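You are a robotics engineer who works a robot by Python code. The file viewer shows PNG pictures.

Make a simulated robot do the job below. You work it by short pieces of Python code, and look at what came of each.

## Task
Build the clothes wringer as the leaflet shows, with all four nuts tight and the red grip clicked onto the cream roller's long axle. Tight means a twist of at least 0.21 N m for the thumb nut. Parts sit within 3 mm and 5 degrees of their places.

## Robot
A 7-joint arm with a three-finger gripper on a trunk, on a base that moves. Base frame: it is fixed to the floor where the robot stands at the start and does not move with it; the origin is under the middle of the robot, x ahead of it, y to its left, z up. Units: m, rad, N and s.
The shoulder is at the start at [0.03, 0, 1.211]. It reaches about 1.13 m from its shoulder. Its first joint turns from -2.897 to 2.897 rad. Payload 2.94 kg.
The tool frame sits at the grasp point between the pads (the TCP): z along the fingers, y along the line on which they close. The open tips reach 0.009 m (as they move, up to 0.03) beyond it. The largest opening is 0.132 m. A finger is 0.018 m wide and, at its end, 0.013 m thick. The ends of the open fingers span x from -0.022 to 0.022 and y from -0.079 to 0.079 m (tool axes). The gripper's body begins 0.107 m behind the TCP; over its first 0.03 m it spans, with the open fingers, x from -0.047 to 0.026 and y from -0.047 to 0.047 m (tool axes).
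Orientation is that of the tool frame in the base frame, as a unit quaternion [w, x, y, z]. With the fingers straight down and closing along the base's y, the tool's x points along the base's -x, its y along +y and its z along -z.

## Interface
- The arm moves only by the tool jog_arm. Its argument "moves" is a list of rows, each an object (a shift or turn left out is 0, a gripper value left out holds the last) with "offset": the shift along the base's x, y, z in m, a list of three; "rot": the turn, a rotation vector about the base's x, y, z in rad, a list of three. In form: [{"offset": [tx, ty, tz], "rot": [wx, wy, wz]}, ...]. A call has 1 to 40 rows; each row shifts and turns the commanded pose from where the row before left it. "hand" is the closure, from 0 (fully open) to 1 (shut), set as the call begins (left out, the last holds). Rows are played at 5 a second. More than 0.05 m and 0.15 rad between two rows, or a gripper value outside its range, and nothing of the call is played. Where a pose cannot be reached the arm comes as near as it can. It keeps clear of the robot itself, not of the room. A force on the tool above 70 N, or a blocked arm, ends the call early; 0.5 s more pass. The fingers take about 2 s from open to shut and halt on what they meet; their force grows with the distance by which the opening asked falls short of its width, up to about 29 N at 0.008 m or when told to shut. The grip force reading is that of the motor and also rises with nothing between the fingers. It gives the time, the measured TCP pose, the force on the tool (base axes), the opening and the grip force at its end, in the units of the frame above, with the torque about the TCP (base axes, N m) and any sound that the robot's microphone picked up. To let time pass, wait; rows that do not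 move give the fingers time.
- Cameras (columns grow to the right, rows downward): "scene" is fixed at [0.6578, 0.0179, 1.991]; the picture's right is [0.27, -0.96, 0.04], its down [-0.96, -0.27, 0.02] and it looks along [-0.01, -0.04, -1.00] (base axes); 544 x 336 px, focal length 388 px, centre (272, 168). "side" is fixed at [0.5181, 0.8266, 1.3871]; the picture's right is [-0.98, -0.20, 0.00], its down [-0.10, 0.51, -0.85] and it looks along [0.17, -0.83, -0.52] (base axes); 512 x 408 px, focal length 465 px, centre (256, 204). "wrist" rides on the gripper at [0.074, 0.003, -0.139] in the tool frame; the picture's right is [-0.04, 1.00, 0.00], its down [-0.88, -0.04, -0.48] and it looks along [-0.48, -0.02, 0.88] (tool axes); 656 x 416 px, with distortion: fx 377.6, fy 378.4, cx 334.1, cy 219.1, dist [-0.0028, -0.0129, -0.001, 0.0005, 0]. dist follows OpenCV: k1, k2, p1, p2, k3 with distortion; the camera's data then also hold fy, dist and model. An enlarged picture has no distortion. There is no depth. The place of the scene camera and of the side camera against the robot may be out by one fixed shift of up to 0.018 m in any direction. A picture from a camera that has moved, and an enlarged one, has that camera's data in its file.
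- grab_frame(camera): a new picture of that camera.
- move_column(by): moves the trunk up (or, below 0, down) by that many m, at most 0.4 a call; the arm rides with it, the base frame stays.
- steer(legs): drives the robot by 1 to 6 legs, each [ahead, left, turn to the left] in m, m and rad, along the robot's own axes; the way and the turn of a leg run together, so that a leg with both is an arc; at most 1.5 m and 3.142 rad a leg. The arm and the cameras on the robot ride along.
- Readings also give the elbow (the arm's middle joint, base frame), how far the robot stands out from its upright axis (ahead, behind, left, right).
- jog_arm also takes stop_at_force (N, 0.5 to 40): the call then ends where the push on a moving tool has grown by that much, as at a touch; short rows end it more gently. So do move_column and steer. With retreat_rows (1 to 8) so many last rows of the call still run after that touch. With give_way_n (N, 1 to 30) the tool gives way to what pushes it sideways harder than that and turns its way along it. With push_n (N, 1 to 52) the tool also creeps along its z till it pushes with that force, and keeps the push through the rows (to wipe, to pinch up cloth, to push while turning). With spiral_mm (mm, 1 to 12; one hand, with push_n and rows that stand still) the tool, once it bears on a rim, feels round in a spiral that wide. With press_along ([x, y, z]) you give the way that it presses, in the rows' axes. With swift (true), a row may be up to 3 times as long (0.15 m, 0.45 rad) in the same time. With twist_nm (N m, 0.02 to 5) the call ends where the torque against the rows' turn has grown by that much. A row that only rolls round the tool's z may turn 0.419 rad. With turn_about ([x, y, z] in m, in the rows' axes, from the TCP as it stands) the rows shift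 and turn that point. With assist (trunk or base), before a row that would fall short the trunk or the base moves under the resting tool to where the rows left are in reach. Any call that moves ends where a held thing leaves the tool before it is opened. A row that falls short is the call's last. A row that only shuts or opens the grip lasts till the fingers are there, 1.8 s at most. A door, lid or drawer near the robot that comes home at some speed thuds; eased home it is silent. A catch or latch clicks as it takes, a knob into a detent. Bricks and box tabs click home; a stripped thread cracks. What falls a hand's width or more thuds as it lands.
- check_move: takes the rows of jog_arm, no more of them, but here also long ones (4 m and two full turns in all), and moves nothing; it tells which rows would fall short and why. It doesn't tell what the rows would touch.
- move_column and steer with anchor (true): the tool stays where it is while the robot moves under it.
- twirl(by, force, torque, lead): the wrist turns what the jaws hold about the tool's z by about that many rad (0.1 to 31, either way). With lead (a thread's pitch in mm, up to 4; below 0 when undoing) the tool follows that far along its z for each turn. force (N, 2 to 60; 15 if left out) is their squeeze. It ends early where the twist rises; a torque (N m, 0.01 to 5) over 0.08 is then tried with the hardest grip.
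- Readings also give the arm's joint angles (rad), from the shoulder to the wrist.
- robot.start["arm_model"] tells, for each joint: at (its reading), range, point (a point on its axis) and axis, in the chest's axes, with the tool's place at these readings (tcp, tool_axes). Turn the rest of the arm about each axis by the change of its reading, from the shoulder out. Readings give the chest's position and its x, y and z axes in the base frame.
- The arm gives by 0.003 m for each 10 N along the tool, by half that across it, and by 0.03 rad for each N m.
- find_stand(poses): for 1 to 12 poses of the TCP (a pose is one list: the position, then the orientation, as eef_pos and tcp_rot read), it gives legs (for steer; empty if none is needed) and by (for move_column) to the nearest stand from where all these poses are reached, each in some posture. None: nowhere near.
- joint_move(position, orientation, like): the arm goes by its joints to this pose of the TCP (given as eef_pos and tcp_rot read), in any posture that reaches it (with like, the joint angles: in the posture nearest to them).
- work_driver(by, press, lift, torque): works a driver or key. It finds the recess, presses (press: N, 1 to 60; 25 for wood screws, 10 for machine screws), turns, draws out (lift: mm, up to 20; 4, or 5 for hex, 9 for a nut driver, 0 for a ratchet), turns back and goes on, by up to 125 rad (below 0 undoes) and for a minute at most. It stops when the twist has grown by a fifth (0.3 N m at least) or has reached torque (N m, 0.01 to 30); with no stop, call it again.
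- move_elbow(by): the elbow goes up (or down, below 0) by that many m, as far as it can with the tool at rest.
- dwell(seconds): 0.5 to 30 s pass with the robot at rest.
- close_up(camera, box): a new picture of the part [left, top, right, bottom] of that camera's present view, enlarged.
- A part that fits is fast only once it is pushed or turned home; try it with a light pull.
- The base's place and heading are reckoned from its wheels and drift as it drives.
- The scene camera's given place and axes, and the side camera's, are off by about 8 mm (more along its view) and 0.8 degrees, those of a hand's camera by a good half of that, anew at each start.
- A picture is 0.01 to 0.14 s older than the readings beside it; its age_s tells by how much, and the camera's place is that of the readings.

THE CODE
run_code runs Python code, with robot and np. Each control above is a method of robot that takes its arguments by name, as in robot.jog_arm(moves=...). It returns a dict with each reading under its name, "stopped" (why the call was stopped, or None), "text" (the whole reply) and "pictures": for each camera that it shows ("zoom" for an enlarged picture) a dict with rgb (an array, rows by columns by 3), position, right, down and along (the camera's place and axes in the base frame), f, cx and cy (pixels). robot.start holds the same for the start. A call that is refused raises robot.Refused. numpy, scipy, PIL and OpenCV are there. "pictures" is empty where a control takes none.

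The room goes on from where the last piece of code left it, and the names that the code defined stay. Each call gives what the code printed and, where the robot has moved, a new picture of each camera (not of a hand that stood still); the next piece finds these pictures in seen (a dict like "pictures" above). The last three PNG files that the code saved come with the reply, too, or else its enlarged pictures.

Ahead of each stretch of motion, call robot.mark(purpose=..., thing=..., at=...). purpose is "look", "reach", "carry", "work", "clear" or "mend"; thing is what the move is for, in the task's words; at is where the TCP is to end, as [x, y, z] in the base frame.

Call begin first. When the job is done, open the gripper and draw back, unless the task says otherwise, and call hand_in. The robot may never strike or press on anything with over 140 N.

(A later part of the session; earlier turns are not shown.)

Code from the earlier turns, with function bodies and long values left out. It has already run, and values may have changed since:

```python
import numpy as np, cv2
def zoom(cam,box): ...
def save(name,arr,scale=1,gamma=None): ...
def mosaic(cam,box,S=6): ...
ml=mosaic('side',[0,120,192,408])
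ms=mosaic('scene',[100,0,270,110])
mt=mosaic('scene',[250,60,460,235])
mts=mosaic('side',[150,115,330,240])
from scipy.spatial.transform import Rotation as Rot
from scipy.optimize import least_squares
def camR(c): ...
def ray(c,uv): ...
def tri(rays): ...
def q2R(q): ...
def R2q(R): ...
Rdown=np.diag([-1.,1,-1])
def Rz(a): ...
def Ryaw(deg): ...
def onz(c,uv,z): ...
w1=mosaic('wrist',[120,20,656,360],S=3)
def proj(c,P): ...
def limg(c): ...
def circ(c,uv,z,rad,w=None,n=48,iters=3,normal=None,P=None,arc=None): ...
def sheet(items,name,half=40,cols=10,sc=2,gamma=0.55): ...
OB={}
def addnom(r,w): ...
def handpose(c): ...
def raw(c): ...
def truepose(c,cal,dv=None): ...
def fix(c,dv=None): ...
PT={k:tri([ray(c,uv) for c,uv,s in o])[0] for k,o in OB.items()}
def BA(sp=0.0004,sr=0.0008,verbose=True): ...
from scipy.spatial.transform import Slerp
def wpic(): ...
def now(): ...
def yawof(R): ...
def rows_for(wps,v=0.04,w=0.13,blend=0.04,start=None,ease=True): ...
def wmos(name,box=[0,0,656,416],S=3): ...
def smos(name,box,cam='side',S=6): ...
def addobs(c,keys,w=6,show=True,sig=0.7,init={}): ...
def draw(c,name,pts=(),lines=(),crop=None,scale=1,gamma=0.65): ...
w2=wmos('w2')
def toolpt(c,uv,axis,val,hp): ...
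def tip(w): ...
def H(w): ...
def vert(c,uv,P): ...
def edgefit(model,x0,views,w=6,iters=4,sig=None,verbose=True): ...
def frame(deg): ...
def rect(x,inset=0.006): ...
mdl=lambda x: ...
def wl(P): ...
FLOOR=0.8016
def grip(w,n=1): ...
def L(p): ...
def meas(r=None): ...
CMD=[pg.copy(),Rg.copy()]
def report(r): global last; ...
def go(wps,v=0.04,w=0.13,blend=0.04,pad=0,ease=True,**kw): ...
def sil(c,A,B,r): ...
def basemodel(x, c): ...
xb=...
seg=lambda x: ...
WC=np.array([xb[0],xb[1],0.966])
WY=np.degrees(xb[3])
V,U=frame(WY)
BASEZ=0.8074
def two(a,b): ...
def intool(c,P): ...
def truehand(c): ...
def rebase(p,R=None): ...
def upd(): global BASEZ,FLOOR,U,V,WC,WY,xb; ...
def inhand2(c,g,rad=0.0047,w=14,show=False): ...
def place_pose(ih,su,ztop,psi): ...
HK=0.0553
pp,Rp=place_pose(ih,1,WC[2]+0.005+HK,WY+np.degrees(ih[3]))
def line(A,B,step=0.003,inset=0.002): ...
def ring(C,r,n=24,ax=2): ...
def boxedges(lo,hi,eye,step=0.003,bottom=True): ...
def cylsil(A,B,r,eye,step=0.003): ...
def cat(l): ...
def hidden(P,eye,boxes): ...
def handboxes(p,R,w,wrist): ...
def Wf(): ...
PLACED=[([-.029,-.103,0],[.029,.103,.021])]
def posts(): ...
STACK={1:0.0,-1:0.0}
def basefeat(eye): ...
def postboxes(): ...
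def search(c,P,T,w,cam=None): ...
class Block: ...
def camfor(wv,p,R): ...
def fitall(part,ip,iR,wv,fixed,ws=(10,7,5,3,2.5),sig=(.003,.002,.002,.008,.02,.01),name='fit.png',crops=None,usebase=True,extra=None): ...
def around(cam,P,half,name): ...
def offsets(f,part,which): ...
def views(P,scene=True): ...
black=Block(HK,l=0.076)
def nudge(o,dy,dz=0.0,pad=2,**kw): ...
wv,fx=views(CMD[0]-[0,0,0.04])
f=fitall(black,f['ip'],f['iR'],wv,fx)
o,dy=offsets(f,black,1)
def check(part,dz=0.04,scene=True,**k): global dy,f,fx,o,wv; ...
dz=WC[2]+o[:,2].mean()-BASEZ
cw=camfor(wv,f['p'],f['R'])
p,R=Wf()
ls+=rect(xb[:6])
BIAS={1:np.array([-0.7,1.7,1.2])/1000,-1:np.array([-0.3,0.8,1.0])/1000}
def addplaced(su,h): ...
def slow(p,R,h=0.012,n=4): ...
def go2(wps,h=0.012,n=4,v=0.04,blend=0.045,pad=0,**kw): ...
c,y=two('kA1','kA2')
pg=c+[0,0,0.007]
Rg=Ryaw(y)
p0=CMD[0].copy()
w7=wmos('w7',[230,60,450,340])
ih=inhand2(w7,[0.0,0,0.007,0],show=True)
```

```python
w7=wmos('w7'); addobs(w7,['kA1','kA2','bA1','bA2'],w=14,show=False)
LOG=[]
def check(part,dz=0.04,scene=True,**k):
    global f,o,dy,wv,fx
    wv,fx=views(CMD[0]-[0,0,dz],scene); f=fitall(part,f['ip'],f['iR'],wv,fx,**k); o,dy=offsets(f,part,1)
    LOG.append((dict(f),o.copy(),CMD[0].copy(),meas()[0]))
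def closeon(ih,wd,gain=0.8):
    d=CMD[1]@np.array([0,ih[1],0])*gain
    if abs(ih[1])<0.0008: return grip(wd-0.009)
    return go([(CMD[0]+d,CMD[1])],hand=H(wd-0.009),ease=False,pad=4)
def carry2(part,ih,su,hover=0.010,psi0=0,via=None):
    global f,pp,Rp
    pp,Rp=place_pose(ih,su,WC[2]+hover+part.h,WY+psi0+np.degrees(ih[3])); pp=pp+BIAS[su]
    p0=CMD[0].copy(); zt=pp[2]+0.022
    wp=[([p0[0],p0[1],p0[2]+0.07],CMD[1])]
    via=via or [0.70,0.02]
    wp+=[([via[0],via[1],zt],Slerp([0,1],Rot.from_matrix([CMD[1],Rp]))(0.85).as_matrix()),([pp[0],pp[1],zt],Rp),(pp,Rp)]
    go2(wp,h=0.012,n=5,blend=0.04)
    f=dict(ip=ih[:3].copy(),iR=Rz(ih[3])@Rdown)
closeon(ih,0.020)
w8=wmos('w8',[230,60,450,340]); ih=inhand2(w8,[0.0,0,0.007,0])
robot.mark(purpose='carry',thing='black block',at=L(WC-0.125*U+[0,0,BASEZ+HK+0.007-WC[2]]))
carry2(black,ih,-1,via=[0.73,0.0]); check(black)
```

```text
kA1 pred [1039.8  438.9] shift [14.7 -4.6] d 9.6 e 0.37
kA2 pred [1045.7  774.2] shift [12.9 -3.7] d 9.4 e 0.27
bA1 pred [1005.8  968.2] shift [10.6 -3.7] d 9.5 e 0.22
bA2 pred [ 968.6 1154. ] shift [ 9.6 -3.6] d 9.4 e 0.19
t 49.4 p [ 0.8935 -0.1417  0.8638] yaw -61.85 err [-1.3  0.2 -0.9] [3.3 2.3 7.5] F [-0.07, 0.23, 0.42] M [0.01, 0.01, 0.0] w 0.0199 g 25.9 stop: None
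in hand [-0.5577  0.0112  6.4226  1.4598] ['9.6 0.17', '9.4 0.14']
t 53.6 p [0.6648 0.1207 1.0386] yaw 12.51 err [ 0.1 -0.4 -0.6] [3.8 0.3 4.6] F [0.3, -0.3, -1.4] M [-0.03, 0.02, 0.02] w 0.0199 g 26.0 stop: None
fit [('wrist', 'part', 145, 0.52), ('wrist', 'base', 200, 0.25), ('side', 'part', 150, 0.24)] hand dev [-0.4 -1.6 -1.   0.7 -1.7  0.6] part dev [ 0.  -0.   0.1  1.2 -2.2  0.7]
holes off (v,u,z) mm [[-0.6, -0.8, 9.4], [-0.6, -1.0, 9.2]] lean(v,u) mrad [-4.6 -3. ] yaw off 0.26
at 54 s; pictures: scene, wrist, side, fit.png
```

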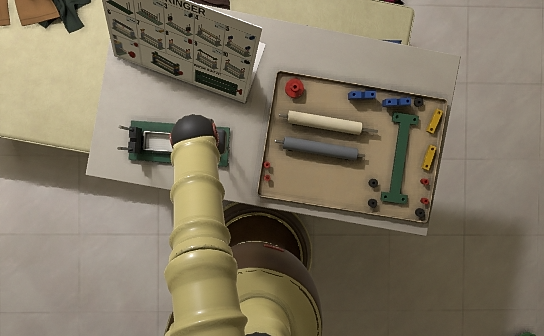

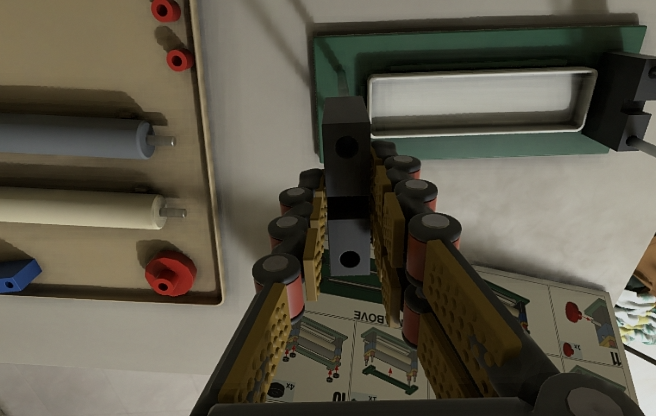

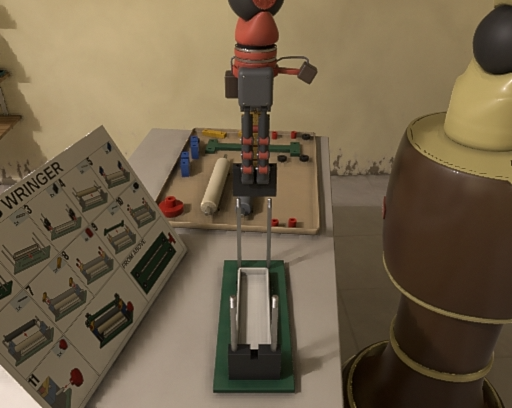

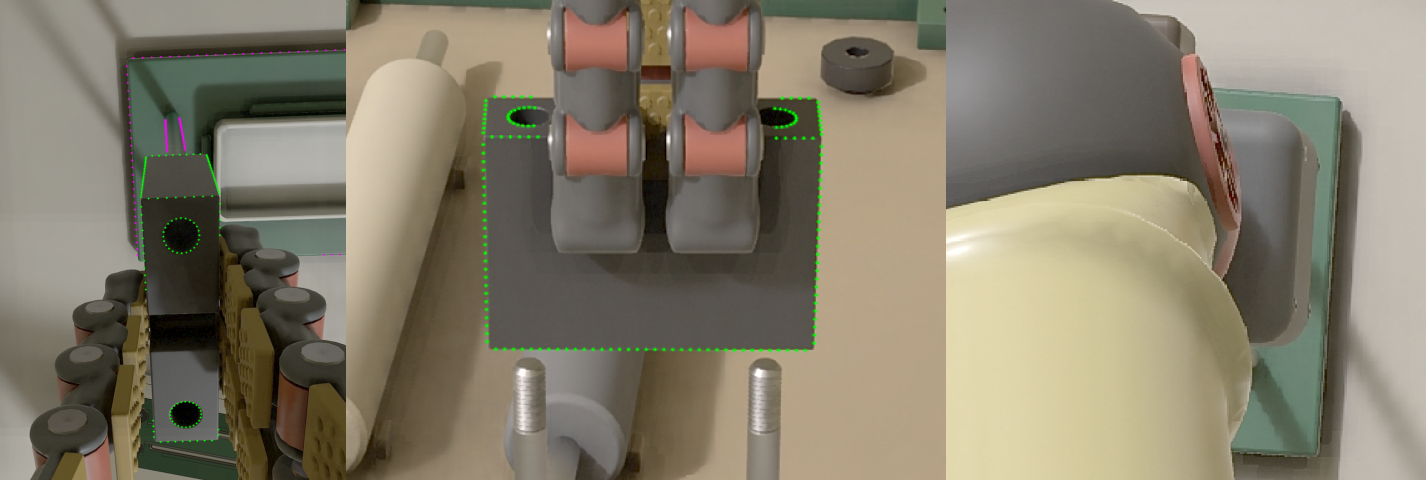

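```python
w9=wv; w9['name']='w9'
def lower(part,dz=0.04,scene=True,to=0.0025,**k):
    m=o.mean(0); go([(CMD[0]-m[0]*V-m[1]*U+[0,0,to-o[:,2].min()],Rz(np.radians(-dy))@CMD[1])],v=0.003,pad=1); check(part,dz,scene,**k)
    return np.linalg.norm(o[:,:2],axis=1).max()
def slide(zbottom,extra=0.0005,F=9,gain=0.8):
    m=o.mean(0); d=WC[2]+m[2]-zbottom; c=CMD[0]-gain*(m[0]*V+m[1]*U); R1=Rz(np.radians(-dy*gain))@CMD[1]
    wps=[(c+[0,0,-0.0015],R1),(c+[0,0,-0.010],R1)]
    rows=rows_for(wps,0.0025,0.13,0.001,start=tuple(CMD),ease=False)
    rem=d+extra-0.010
    n=max(1,int(np.ceil((rem-0.004)/0.005))); rows+=[dict(offset=[0,0,-(rem-0.004)/n])]*n+[dict(offset=[0,0,-0.002])]*2+[dict(offset=[0,0,0])]
    r=robot.jog_arm(moves=rows,stop_at_force=F); CMD[0]=c+[0,0,-d-extra]; CMD[1]=R1; z=CMD[0][2]
    report(r)
    if r['stopped']: CMD[0][2]=meas(r)[0][2]
    print('short by %.1f mm'%((meas(r)[0][2]-z)*1000)); return meas(r)[0][2]-z
e=lower(black,scene=False)
if e<0.0013: slide(BASEZ)
```

```text
t 54.8 p [0.6643 0.1234 1.0325] yaw 12.49 err [-0.8  1.3  0. ] [2.9 1.7 8.8] F [0.3, -0.2, -0.9] M [0.02, 0.01, 0.04] w 0.0199 g 26.1 stop: None
fit [('wrist', 'part', 145, 0.55), ('wrist', 'base', 197, 0.27), ('side', 'part', 150, 0.25)] hand dev [ 0.4 -1.8 -0.3  1.  -2.9  0.8] part dev [ 0.1 -0.  -0.1 -2.8  0.2 -0. ]
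holes off (v,u,z) mm [[0.2, 1.7, 4.1], [0.2, 1.5, 3.9]] lean(v,u) mrad [-3.9 -5.2] yaw off 0.25
at 55 s; pictures: scene, wrist, side, fit.png
```

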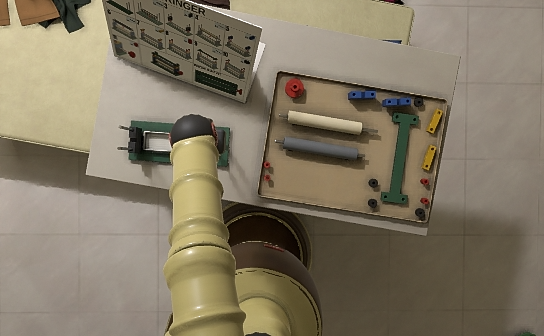

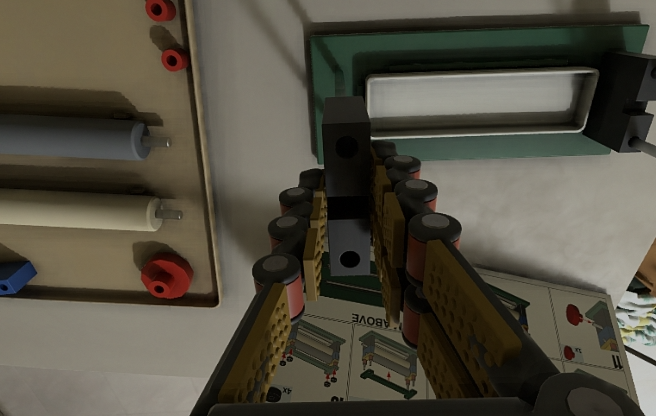

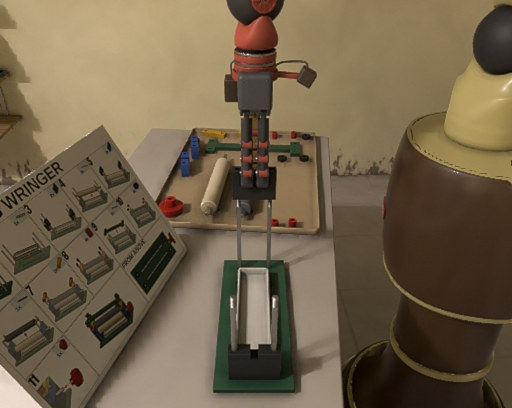

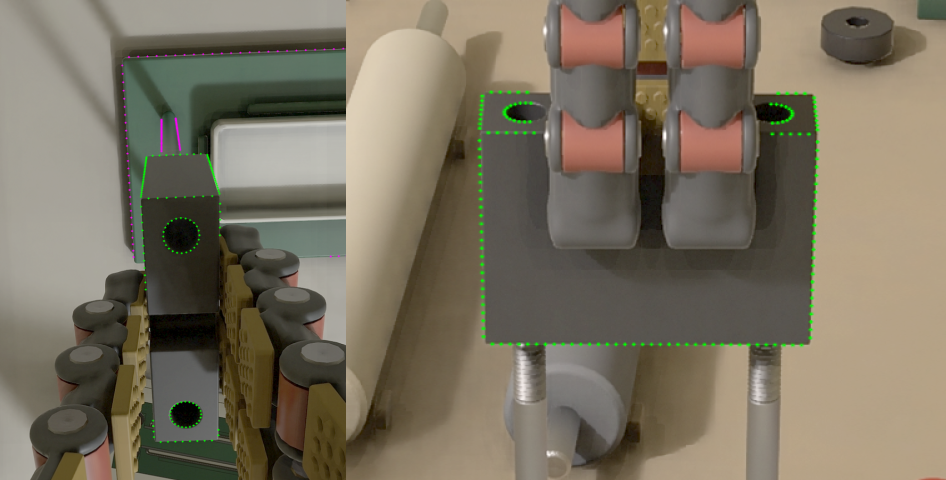

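```python
s_=slide(BASEZ,gain=0.7)
check(black,scene=False)
```

```text
t 63.1 p [0.6664 0.1223 0.8718] yaw 12.14 err [1.2 1.3 2.1] [2.6 4.1 5.8] F [-0.8, 3.3, 0.9] M [0.01, 0.09, 0.08] w 0.0199 g 26.2 stop: stopped in row 38: the force on the tool changed by as much as was asked; the commanded pose now lies on the row's line, as far along as the tool got
    ["stopped in row 38: the force on the tool changed by as much as was asked; the commanded pose now lies on the row's line, as far along as the tool got"]
short by 2.1 mm
fit [('wrist', 'part', 90, 0.46), ('wrist', 'base', 122, 0.39), ('side', 'part', 96, 0.53)] hand dev [-0.1 -0.6 -1.4  2.   0.6 -0.4] part dev [ 0.6  0.2 -2.3  0.9 -6.4 -3.9]
holes off (v,u,z) mm [[1.2, 1.6, -155.3], [1.2, 1.5, -155.6]] lean(v,u) mrad [-4.7 -6.2] yaw off 0.06
at 63 s; pictures: scene, wrist, side, fit.png
```

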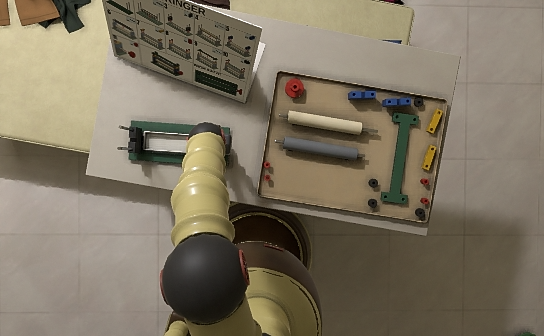

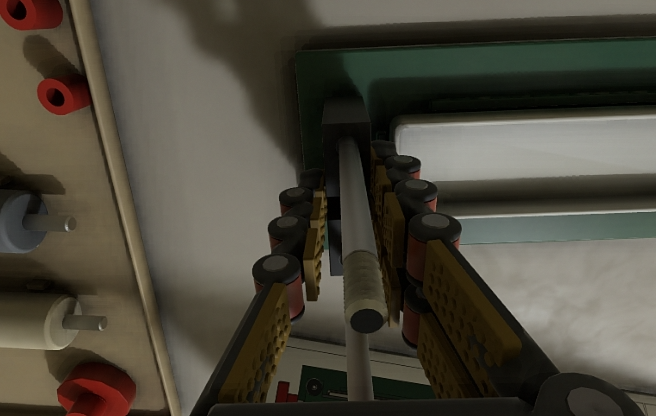

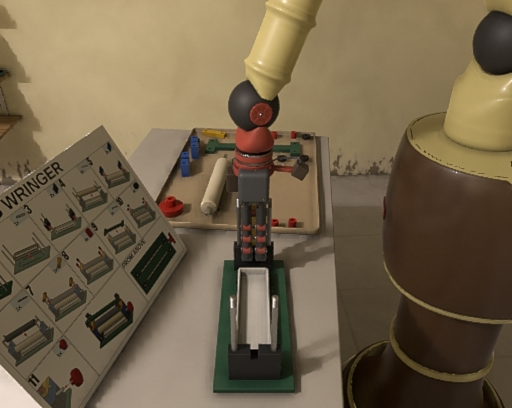

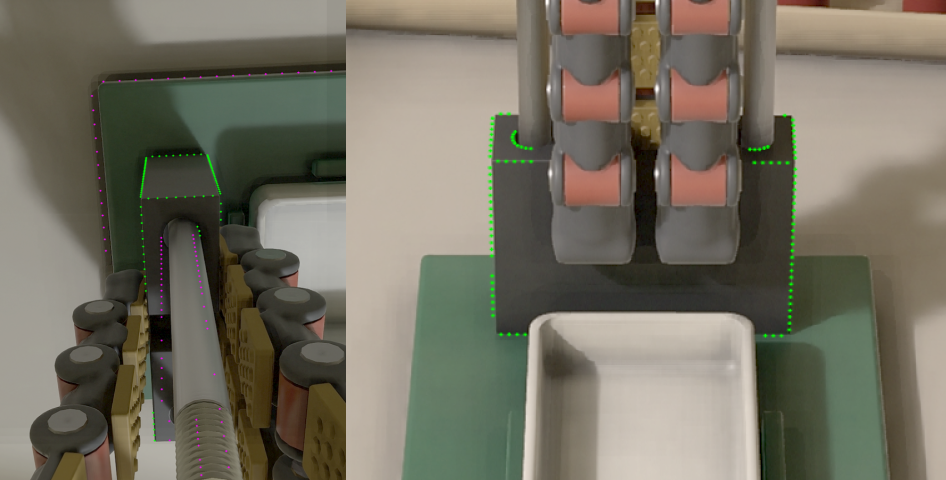

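```python
addplaced(-1,HK)
def pnp(c,keys=None,w=14):
    if keys is not None: addobs(c,keys,w=w,show=False)
    ob=[(PT[k],uv) for k in OB for cc,uv,s in OB[k] if cc is c]
    P=np.array([a for a,b in ob]);UV=np.array([b for a,b in ob])
    def res(x):
        fix(c,x); return np.r_[((proj(c,P)-UV)/0.5).ravel(),x/np.array([.0012]*3+[.002]*3)]
    s=least_squares(res,np.zeros(6),x_scale=.001,loss='soft_l1'); r=res(s.x); print(c['name'],'dev',(s.x*1000).round(1),'rms',np.sqrt((r[:-6]**2).mean())*0.5)
pnp(w7); pnp(w9,['s1','s2','grip'],w=10)
def rollerfeat(x,eye):
    # x: centre, yaw, radius, length, axle radius, long end, short end
    e1,e2=frame(np.degrees(x[3])); C=np.array(x[:3]); h=x[5]/2; l=[]
    l+=cylsil(C-(h-.004)*e2,C+(h-.004)*e2,x[4],eye,.006)
    for s,a in((-1,x[7]),(1,x[8])):
        l+=cylsil(C+s*(h+.008)*e2,C+s*(a-.002)*e2,x[6],eye,.002)
    return l
def fitgen(feat,x0,views,ws=(8,5,3,2),sig=None,occ=None):
    x=np.array(x0,float)
    for w in ws:
        data=[]
        for c in views:
            P,T=cat(feat(x,c['position'])); ok,n,d,wt=search(c,P,T,w)
            if occ is not None: ok&=~hidden(P,c['position'],occ(c))
            data.append((c,ok,n,d,wt,len(P)))
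        xs=x.copy(); P0={id(c):cat(feat(xs,c['position']))[0] for c in views}; J={}
        for c in views:
            J[id(c)]=[]
            for j in range(len(x)):
                d_=np.zeros(len(x)); d_[j]=1e-7; Pj=cat(feat(xs+d_,c['position']))[0]; J[id(c)].append((Pj-P0[id(c)])/1e-7 if Pj.shape==P0[id(c)].shape else 0*P0[id(c)])
        def res(x,parts=False):
            out=[]
            for c,ok,n,d,wt,_ in data:
                P=P0[id(c)]+np.tensordot(x-xs,np.array(J[id(c)]),1); e=((proj(c,P)*n).sum(1)-d)[ok]
                out.append(e if parts else wt[ok]*np.sign(e)*np.sqrt(np.log1p((e/0.8)**2)))
            if parts: return out
            return np.concatenate(out+[(x-np.array(x0))/np.array(sig if sig is not None else [1]*len(x))])
        x=least_squares(res,x,x_scale=.001).x
    print([(d[0]['name'],len(e),round(float(np.median(np.abs(e))),2) if len(e) else None) for d,e in zip(data,res(x,True))]); return x
def occh(c):
    if c['cam']=='wrist': return handboxes(*truehand(c),{'w1':.132,'w2':.0726,'w7':.036}.get(c['name'],0.02),True)
    return []
RO={}
for nm,(a,b,ea,eb) in dict(cream=((235,341),(672,412),(768,430),(178,332)),grey=((208,496),(648,567),(692,575),(152,488))).items():
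    A,B,EA,EB=[onz(mt,uv,0.8195) for uv in(a,b,ea,eb)]; C=(A+B)/2; d=A-B
    x0=[*C,np.arctan2(-d[0],d[1]),0.018,np.linalg.norm(d),0.005,np.linalg.norm(EA-C),np.linalg.norm(EB-C)]
    x=fitgen(rollerfeat,x0,[mt,mts,w1,w2,w7,w9],sig=[.003,.0005,.003,.02,.002,1e-5,.001,1e-5,1e-5],occ=occh); RO[nm]=x; print(nm,x,np.degrees(x[3]))
def rlines(x):
    e1,e2=frame(np.degrees(x[3])); R=Rz(x[3]); out=[]
    for u,r in((x[5]/2,x[4]),(-x[5]/2,x[4]),(-x[7],x[6]),(x[8],x[6])):
        P=x[:3]+ring([0,u,0],r,ax=1)[0]@R.T; out.append(list(P)+[P[0]])
    return out
ls=rlines(RO['cream'])+rlines(RO['grey'])
a=draw(mt,None,lines=ls,crop=[130,280,290,560],scale=2); b=draw(mt,None,lines=ls,crop=[620,350,800,630],scale=2)
c_=draw(w9,None,lines=ls,crop=[330,300,630,720],scale=560/420); d_=draw(w1,None,lines=ls,crop=[720,420,960,760],scale=560/340)
save('a.png',np.hstack([a,b,c_,d_]))
cb=smos('cb',[105,105,245,185],'scene'); sb=smos('sb',[200,250,310,400])
save('b.png',np.hstack([draw(cb,None,lines=rect(xb[:6]),crop=[0,60,400,420]),draw(sb,None,lines=rect(xb[:6]),crop=[0,540,660,900])]))
```

```text
w7 dev [-1.5 -1.1  0.2 -1.6  0.1 -0.5] rms 0.11379734119080138
s1 pred [526.4 178.7] shift [2.1 4.1] d 9.0 e 0.12
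s2 pred [480.3  25.9] shift [2.4 4. ] d 9.0 e 0.10
grip pred [486.1 855.8] shift [1.1 4.7] d 10.8 e 0.06
w9 dev [-0.2 -0.9 -1.1 -0.4  1.7  0.1] rms 0.07354565351219586
[('mt', 120, 0.0), ('mts', 115, 0.25), ('w1', 65, 0.25), ('w2', 27, 0.25), ('w7', 48, 0.25), ('w9', 65, 0.24)]
cream [ 0.8233 -0.1677  0.8212  0.1198  0.019   0.2262  0.0049  0.1635  0.1423] 6.864447199126006
[('mt', 92, 0.25), ('mts', 87, 0.01), ('w1', 58, 0.5), ('w2', 30, 0.37), ('w7', 46, 0.03), ('w9', 56, 0.25)]
grey [ 0.7442 -0.1773  0.8212  0.12    0.019   0.2279  0.005   0.137   0.1426] 6.875567930187679
at 63 s; pictures: a.png, b.png
```

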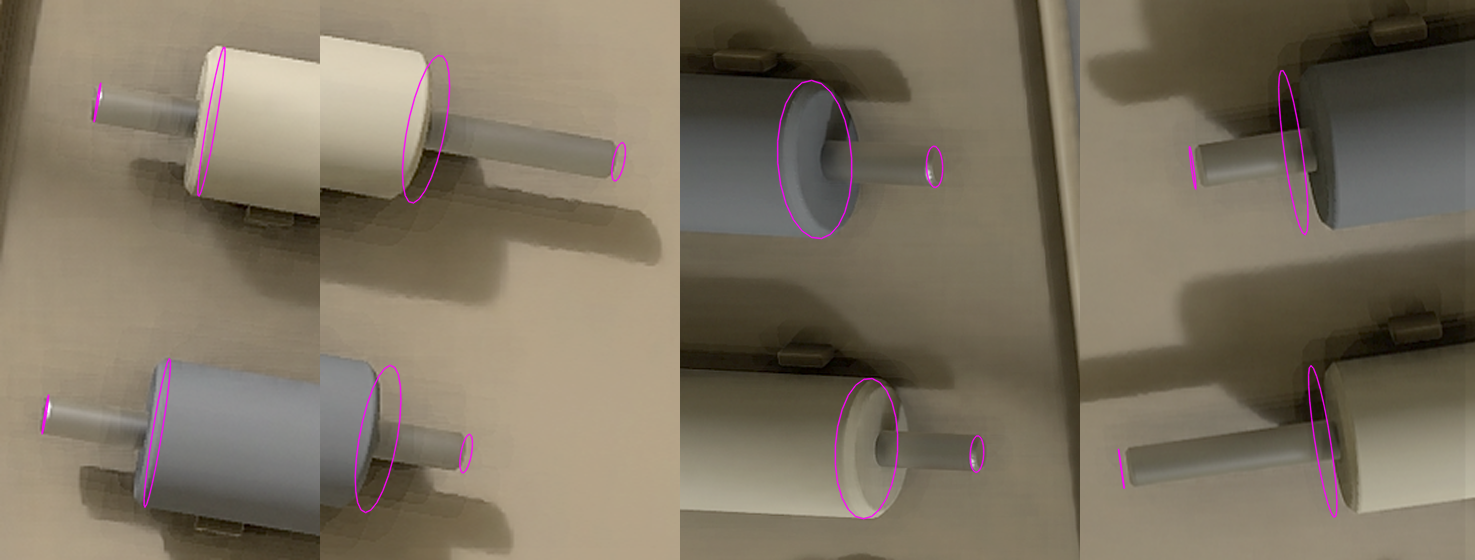

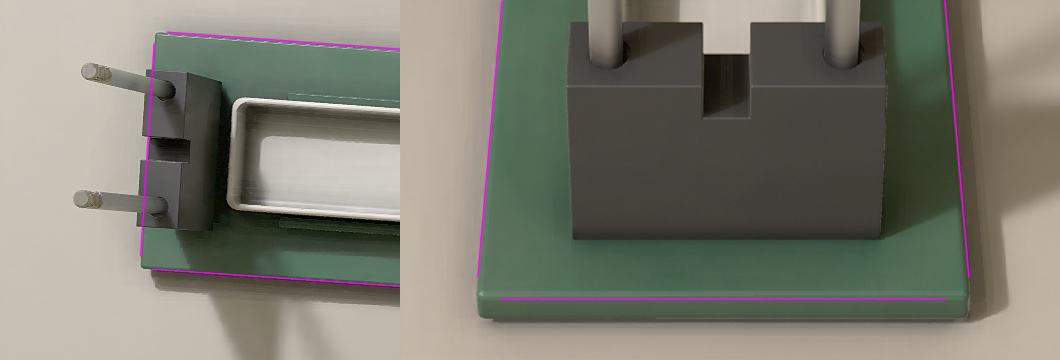

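```python
for nm,s in(('cream',.003),('grey',.0033)):
    x=RO[nm]; x[:3]+=s*frame(np.degrees(x[3]))[1]
class Roller:
    def __init__(s,long): s.long=long; s.h=0.019; s.boxes=[([-.1145,-.02,-.02],[.1145,.02,.02]),([-long,-.006,-.006],[.14,.006,.006])]
    def feat(s,eye):
        l=cylsil([-.109,0,0],[.109,0,0],.019,eye,.005)
        for sg,a in((1,.1393),(-1,s.long)):
            hid=eye[0]*sg<0.113; st=.115+(0.022*abs(eye[0]-sg*.113)/np.hypot(eye[1],eye[2]) if hid else 0.002)
            if a-.002>st+.006: l+=cylsil([sg*st,0,0],[sg*(a-.002),0,0],.005,eye,.002)
            for u,r in((.1115,.019),(a-.001,.005)):
                th=np.linspace(0,2*np.pi,40,endpoint=False); P=np.c_[np.full(40,sg*u),r*np.cos(th),r*np.sin(th)]; T=np.c_[0*th,-np.sin(th),np.cos(th)]
                k=(P[:,1]*eye[1]+P[:,2]*eye[2])/r/np.hypot(eye[1],eye[2])>0.3
                if hid and (r>0.01 or a-.002>st+.002): l.append((P[k],T[k]))
        return cat(l)
def roff(f,zt):
    p,R=Wf(); E=(f['q']+np.array([[.125,0,0],[-.125,0,0]])@f['Q'].T-p)@R; m=E.mean(0); dy=np.degrees(-(E[0,0]-E[1,0])/0.25)
    print('axle ends (v,u,z over seat) mm',((E-[[0,.125,zt],[0,-.125,zt]])*1000).round(1).tolist(),'yaw off %.2f'%dy); return m-[0,0,zt],dy
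robot.mark(purpose='clear',thing='black block',at=L(CMD[0]+[0,0,0.16]))
grip(0.036)
p0=CMD[0].copy(); go([([p0[0],p0[1],1.02],CMD[1])])
x=RO['cream']; pg=x[:3]+[0,0,0.019]+np.array([0.0008,0.001,0.0005]); Rg=Ryaw(np.degrees(x[3])-90)
robot.mark(purpose='reach',thing='cream roller',at=L(pg))
go2([([0.70,0.04,1.03],Ryaw(-15)),([pg[0],pg[1],0.94],Rg),(pg,Rg)],h=0.02,hand=H(0.056))
cream=Roller(0.1655); wv=wmos('wt'); hp,hR=meas()
f=fitall(cream,hR.T@(x[:3]-hp),Rdown,wv,[],usebase=False,sig=(.002,.003,.001,.001,.003,.01),crops=[600,0,1500,1248]); print(f['ip'])
```

```text
t 63.9 p [0.6667 0.1218 0.872 ] yaw 12.14 err [1.4 0.8 0.3] [1.1 4.6 5.7] F [-0.53, 1.18, -0.02] M [0.0, -0.01, -0.03] w 0.0359 g 0.0 stop: None
t 65.4 p [0.6643 0.122  1.0198] yaw 12.15 err [-0.9  1.  -0.2] [1.9 4.5 6. ] F [-0.5, 0.2, -0.1] M [-0.03, -0.01, 0.05] w 0.0359 g 0.0 stop: None
t 69.8 p [ 0.8244 -0.1628  0.8392] yaw -82.48 err [ 0.6  0.9 -1.5] [ 4.5 -5.5 11.5] F [0.4, -0.8, 1.0] M [-0.03, -0.03, -0.02] w 0.0556 g 0.0 stop: None
fit [('wrist', 'part', 74, 0.23)] hand dev [ 0.  0.  0.  0. -0. -0.] part dev [-0.   1.   0.3  0.  -0.9 10.1]
[-0.0017 -0.0007  0.0183]
at 70 s; pictures: scene, wrist, side, fit.png
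```

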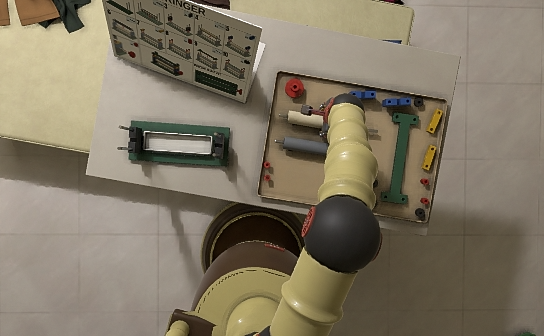

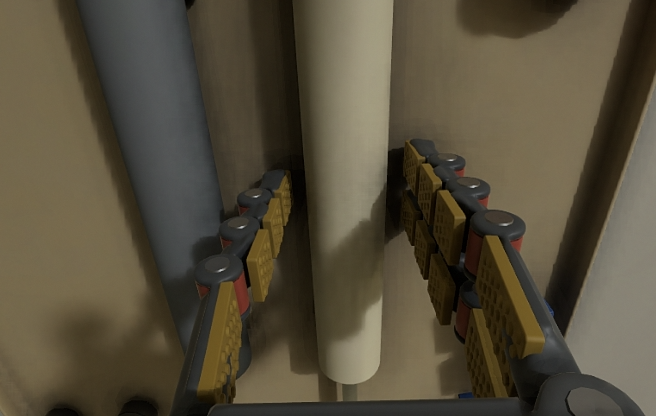

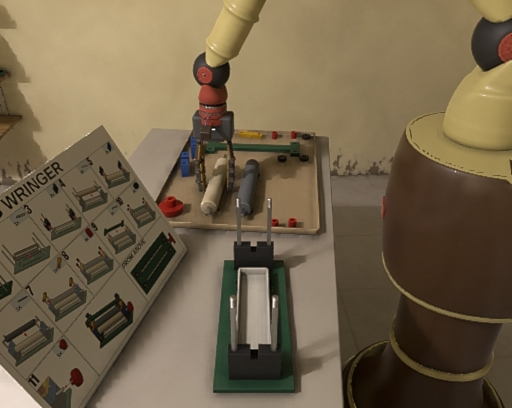

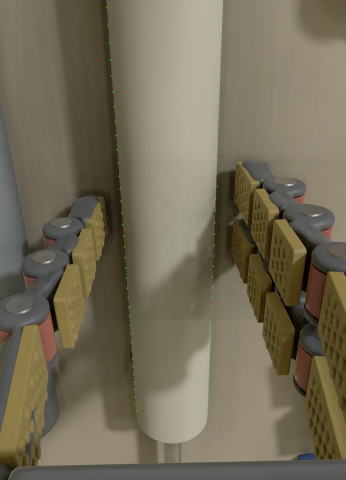

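```python
def handboxes(p,R,w,wrist):
    t=tip(w)+0.002; a=w/2-0.001; m=min(a,0.019); M=max(a+0.024,0.046)
    b=[([-.0255,a,t-0.093],[.0255,a+.025,t]),([-.0125,-a-.025,t-0.093],[.0125,-a,t]),([-.024,m,-.108],[.024,M,t-0.085]),([-.011,-M,-.108],[.011,-m,t-0.085])]
    if not wrist: b+=[([-.05,-.05,-.19],[.028,.05,-.105]),([-.06,-.06,-.34],[.06,.06,-.15]),([.03,-.022,-.19],[.105,.022,-.122])]
    else: b+=[([-.05,-.05,-.19],[.0245,.05,-.1065])]
    return [(p,R,lo,hi) for lo,hi in b]
CMD[1]=Rot.from_rotvec([0.003,-0.003,0.007]).as_matrix()@CMD[1]
go([(CMD[0]-CMD[1]@np.array([0,0.0005,0]),Rg)],hand=1.0,ease=False,pad=4)
wv=wmos('wt'); f=fitall(cream,f['ip'],Rdown,wv,[],usebase=False,sig=(.003,.003,.001,.001,.003,.01)); print(f['ip'])
ZA1=HK-0.011+0.005
def carryR(za):
    global pp,Rp
    Rp=Ryaw(WY-90); pp=np.array([WC[0],WC[1],BASEZ+za+0.022])-Rp@f['ip']+[-0.0003,0.0015,0.001]; p0=CMD[0].copy()
    robot.mark(purpose='carry',thing=thing,at=L(pp-[0,0,0.022]))
    go2([([p0[0],p0[1],0.94],CMD[1]),([0.70,-0.06,1.035],None),([pp[0],pp[1],1.035],Rp),(pp,Rp)],h=0.015,n=5,blend=0.035)
def checkR(part,za):
    global f,o,dy,wv,fx
    P=np.array([WC[0],WC[1],BASEZ+za+0.02]); wv=wmos('wt'); fx=[around('side',P+0.085*U,(40,55),'sd'),around('scene',P-0.10*U,(30,22),'sc')]
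    f=fitall(part,f['ip'],f['iR'],wv,fx,sig=(.003,.002,.002,.001,.02,.01),crops=[600,0,1500,1248]); o,dy=roff(f,za)
thing='cream roller'; carryR(ZA1); checkR(cream,ZA1)
```

```text
t 71.2 p [ 0.8248 -0.1642  0.8396] yaw -83.36 err [ 1.5 -0.5 -1.1] [ 1.6  3.1 -3.9] F [-0.54, -0.25, 0.19] M [-0.04, 0.06, 0.05] w 0.0371 g 28.3 stop: None
fit [('wrist', 'part', 70, 0.2)] hand dev [ 0.  0.  0. -0. -0.  0.] part dev [ 3.6  0.6 -0.3  0.   0.1 -1.8]
[ 0.0019 -0.0001  0.018 ]
t 76.5 p [0.6414 0.2419 0.8988] yaw -78.01 err [ 1.9 -0.2  0.4] [-2.   0.2 -3. ] F [0.7, 0.3, -4.0] M [0.01, 0.02, 0.0] w 0.0371 g 28.7 stop: None
fit [('wrist', 'part', 70, 0.22), ('wrist', 'base', 64, 0.01), ('side', 'part', 70, 0.23), ('scene', 'part', 46, 0.24)] hand dev [-1.1 -1.3 -0.4  0.1 -0.5  0.3] part dev [ 0.4  0.   0.  -0.  -3.5  0.2]
axle ends (v,u,z over seat) mm [[0.4, -249.8, 23.7], [0.6, 250.2, 22.3]] yaw off 0.06
at 77 s; pictures: scene, wrist, side, fit.png
```

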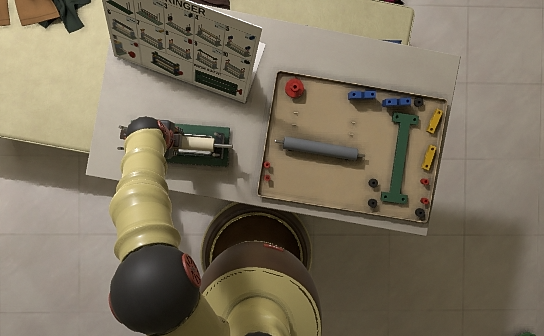

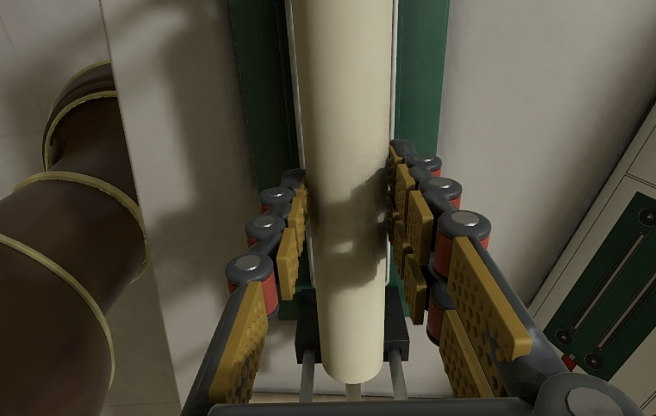

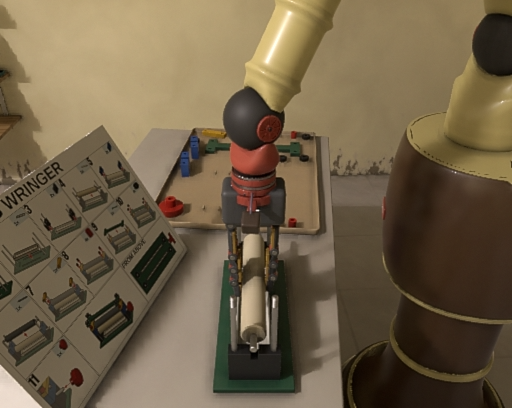

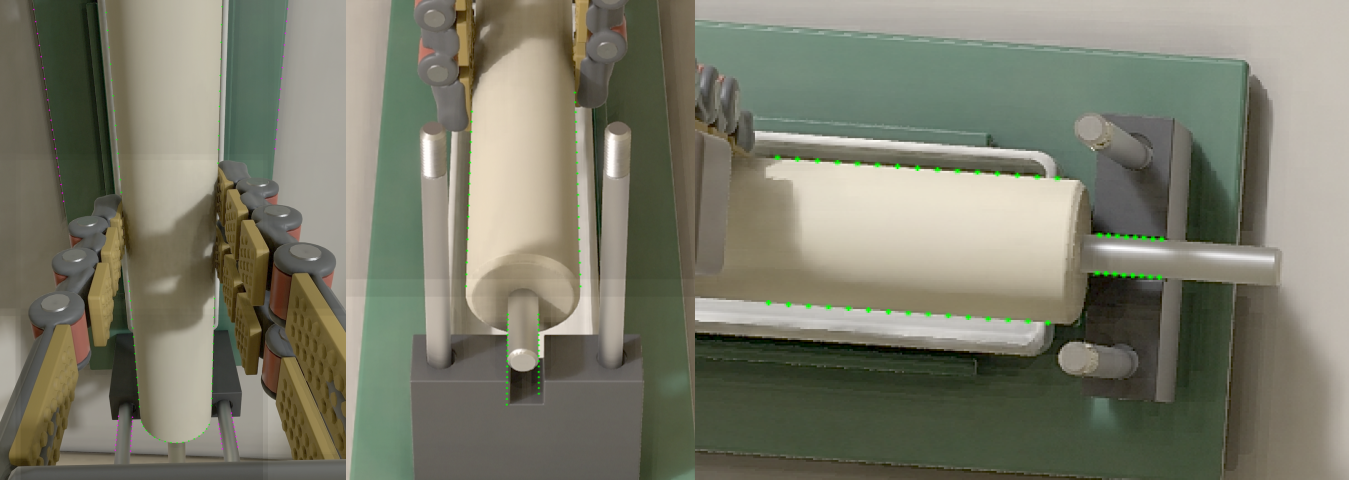

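```python
class Roller:
    def __init__(s,long): s.long=long; s.h=0.019; s.boxes=[([-.1145,-.02,-.02],[.1145,.02,.02]),([-.14,-.006,-.006],[long,.006,.006])]
    def feat(s,eye):
        l=cylsil([-.109,0,0],[.109,0,0],.019,eye,.005)
        for sg,a in((-1,.1393),(1,s.long)):
            hid=eye[0]*sg<0.113; st=.115+(0.022*abs(eye[0]-sg*.113)/np.hypot(eye[1],eye[2]) if hid else 0.002)
            if a-.002>st+.006: l+=cylsil([sg*st,0,0],[sg*(a-.002),0,0],.005,eye,.002)
            for u,r in((.1115,.019),(a-.001,.005)):
                th=np.linspace(0,2*np.pi,40,endpoint=False); P=np.c_[np.full(40,sg*u),r*np.cos(th),r*np.sin(th)]; T=np.c_[0*th,-np.sin(th),np.cos(th)]
                k=(P[:,1]*eye[1]+P[:,2]*eye[2])/r/np.hypot(eye[1],eye[2])>0.3
                if hid and (r>0.01 or a-.002>st+.002): l.append((P[k],T[k]))
        return cat(l)
def roff(f,zt):
    p,R=Wf(); E=(f['q']+np.array([[-.125,0,0],[.125,0,0]])@f['Q'].T-p)@R; m=E.mean(0); dy=np.degrees(-(E[0,0]-E[1,0])/0.25)
    print('axle ends L,R (v,u,z over seat) mm',((E-[[0,.125,zt],[0,-.125,zt]])*1000).round(1).tolist(),'yaw off %.2f'%dy); return m-[0,0,zt],dy
cream=Roller(0.1655); checkR(cream,ZA1)
def seatR():
    c=CMD[0]-0.6*(o[0]*V+o[1]*U)
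    return go([(c+[0,0,-0.005],CMD[1]),(c+[0,0,-o[2]-0.001],CMD[1])],v=0.004,blend=0.002,stop_at_force=9,pad=1)
if abs(o[0])<0.002 and abs(o[1])<0.0015:
    seatR(); checkR(cream,ZA1)
```

```text
fit [('wrist', 'part', 74, 0.23), ('wrist', 'base', 64, 0.01), ('side', 'part', 52, 0.25), ('scene', 'part', 72, 0.25)] hand dev [-1.1 -1.3 -0.4  0.1 -0.3  0.1] part dev [ 0.1 -0.   0.  -0.  -0.5  0.2]
axle ends L,R (v,u,z over seat) mm [[0.7, 0.3, 22.3], [0.3, 0.3, 23.7]] yaw off -0.08
t 79.0 p [0.6419 0.2429 0.8784] yaw -78.00 err [2.7 1.  4. ] [ 1.2 -0.6 -2.7] F [0.0, -0.2, -4.0] M [0.1, 0.01, 0.0] w 0.0371 g 28.9 stop: stopped in row 9: the force on the tool changed by as much as was asked; the commanded pose now lies on the row's line, as far along as the tool got
    ["stopped in row 9: the force on the tool changed by as much as was asked; the commanded pose now lies on the row's line, as far along as the tool got"]
fit [('wrist', 'part', 72, 0.23), ('wrist', 'base', 37, 0.24), ('side', 'part', 38, 0.01), ('scene', 'part', 54, 0.01)] hand dev [-1.1 -0.8 -0.4 -0.2  1.   0.4] part dev [ 0.2 -0.  -0.3  0.   3.3 -0.2]
axle ends L,R (v,u,z over seat) mm [[1.4, 1.9, 2.9], [1.2, 1.9, 2.8]] yaw off -0.05
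at 79 s; pictures: scene, wrist, side, fit.png
```

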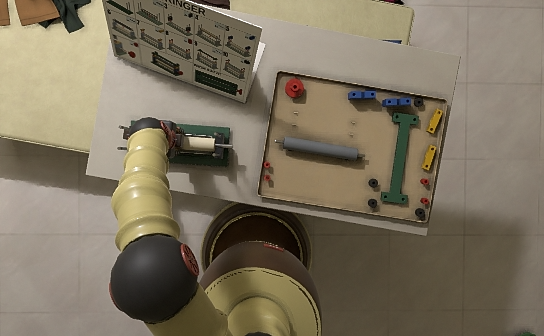

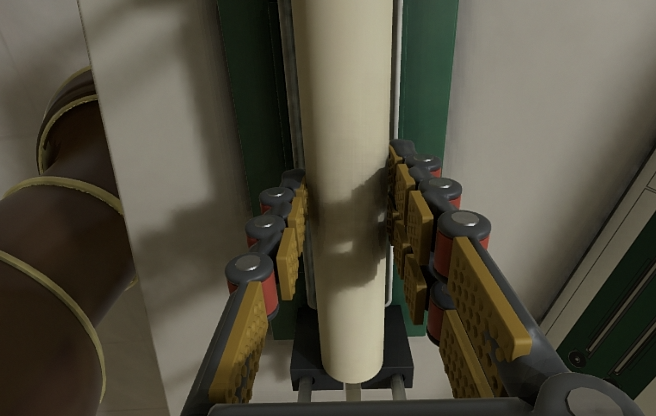

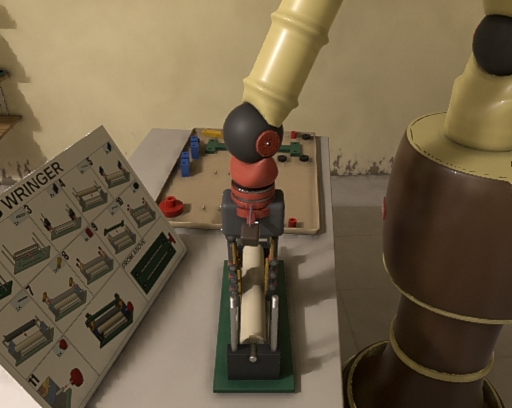

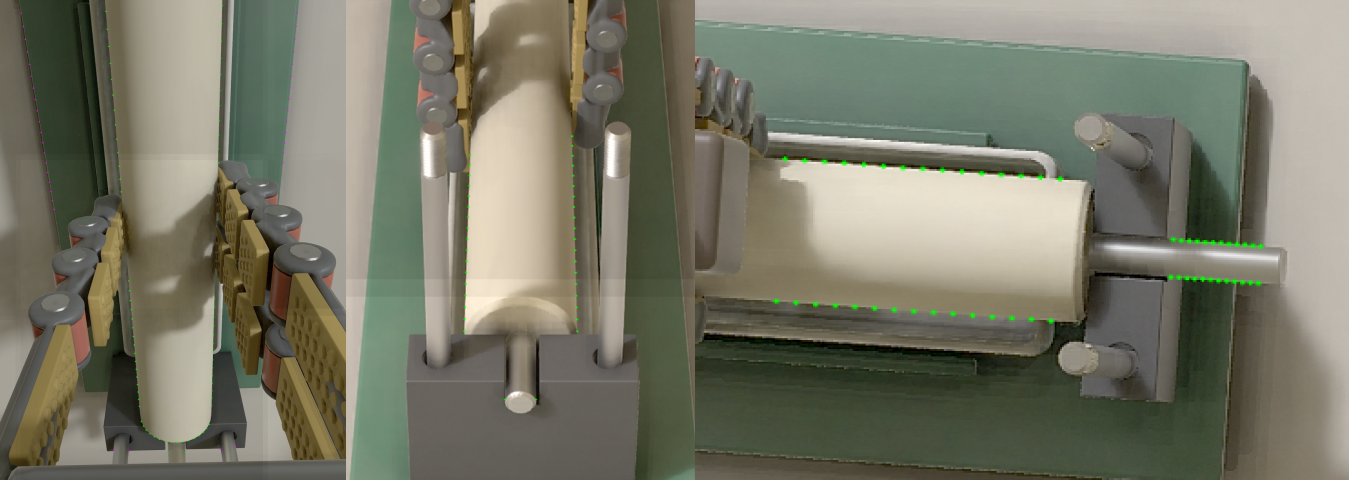

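```python
go([(CMD[0]-0.0008*V-0.001*U+[0,0,-0.0035],CMD[1])],v=0.002,pad=3)
checkR(cream,ZA1)
```

```text
t 80.2 p [0.6418 0.2432 0.8784] yaw -77.99 err [0.5 1.4 3.5] [ 1.2 -0.7 -2.7] F [-2.66, -1.48, 8.27] M [-0.05, 0.09, -0.04] w 0.0371 g 29.2 stop: None
fit [('wrist', 'part', 72, 0.19), ('wrist', 'base', 37, 0.02), ('side', 'part', 38, 0.0), ('scene', 'part', 52, 0.0)] hand dev [-1.1 -0.8 -0.4 -0.2  0.8  0.4] part dev [-0.  -0.  -0.   0.   0.3  0. ]
axle ends L,R (v,u,z over seat) mm [[1.3, 2.2, 2.9], [1.2, 2.2, 2.7]] yaw off -0.04
at 80 s; pictures: scene, wrist, side, fit.png
```

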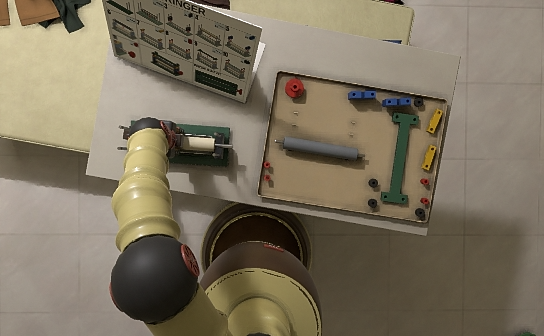

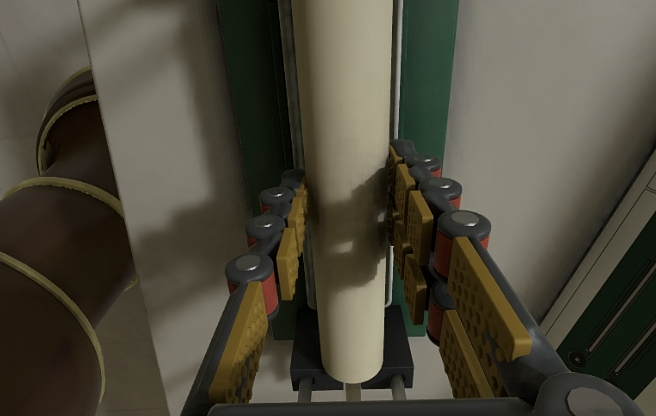

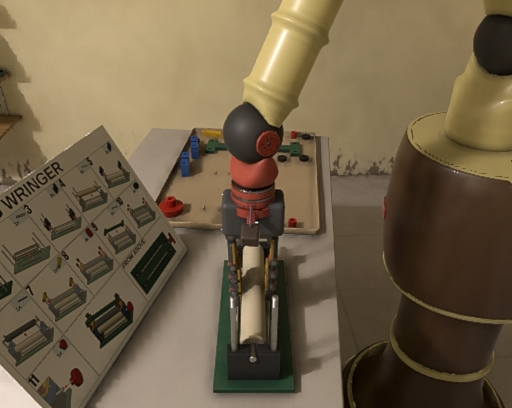

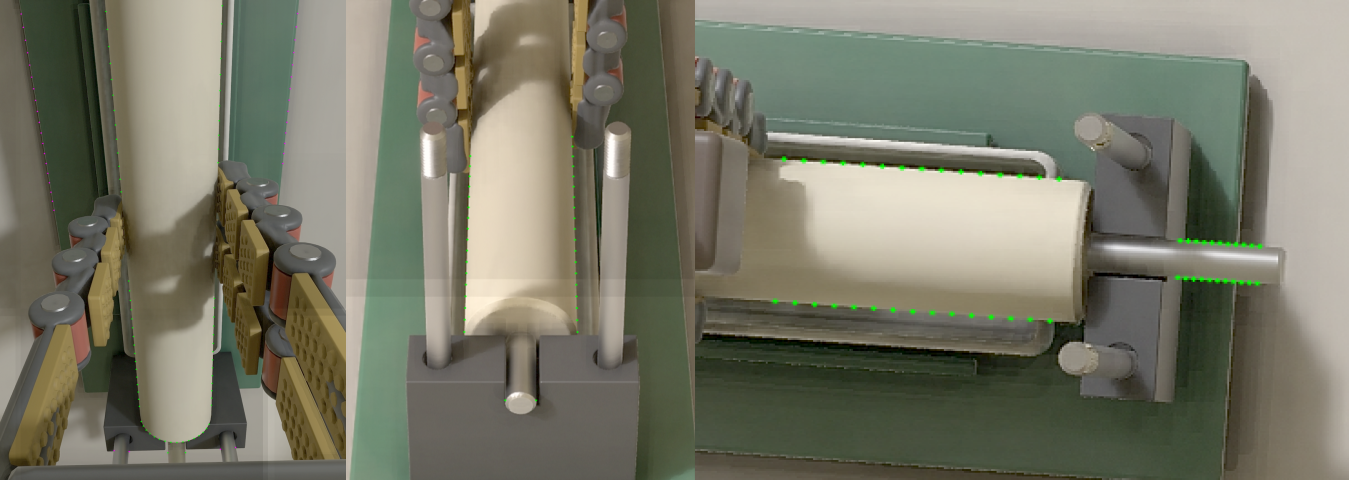

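```python
PLACED.append(([-.02,-.115,ZA1-.02],[.02,.115,ZA1+.02]))
WB=np.array([0.0008,0.001,0.0005])
robot.mark(purpose='clear',thing='cream roller',at=L(CMD[0]+[0,0,0.15]))
go([(CMD[0]+[0,0,0.003],CMD[1])],hand=H(0.054),ease=False,pad=3)
p0=CMD[0].copy(); go([([p0[0],p0[1],1.02],CMD[1])])
c,y=two('bA1','bA2'); pg=c+[0,0,0.011]+WB; Rg=Ryaw(y); HB=c[2]-FLOOR; print(HB)
robot.mark(purpose='reach',thing='blue block',at=L(pg))
go2([([0.71,0.04,1.03],None),([pg[0],pg[1],0.94],Rg),(pg,Rg)],h=0.02,hand=H(0.036))
w7=wmos('wt',[230,60,450,340]); ih=inhand2(w7,[0.0,0,0.011,0])
cb=smos('cb',[105,115,245,175],'scene')
x=RO['cream'].copy(); x[:4]=[*(WC[:2]+0.001*V[:2]),BASEZ+ZA1,np.radians(WY)]; x[5]=0.223; x[7]=.1645; x[8]=.1383
draw(cb,'a.png',lines=rlines(x),scale=1.5)
```

```text
t 81.2 p [0.6405 0.2424 0.8764] yaw -78.01 err [-0.8  0.7 -1.5] [ 0.1  1.  -3. ] F [-0.38, -0.32, 0.92] M [-0.04, -0.01, 0.01] w 0.0536 g 0.1 stop: None
t 82.5 p [0.6422 0.2425 1.0205] yaw -78.01 err [0.9 0.7 0.5] [ 0.9 -0.2 -3. ] F [-0.5, 0.1, 0.6] M [-0.01, -0.04, 0.02] w 0.0536 g 0.0 stop: None
0.03783004141116664
t 87.3 p [ 0.9345 -0.2481  0.8503] yaw -72.74 err [-0.9  0.3 -1.4] [ 2.  -1.8 -1.8] F [0.9, 1.5, 0.4] M [-0.02, 0.02, -0.01] w 0.0354 g 0.0 stop: None
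in hand [-0.5664  1.2366 10.4314 -0.5101] ['9.6 0.33', '9.4 0.17']
at 87 s; pictures: scene, wrist, side, a.png
```

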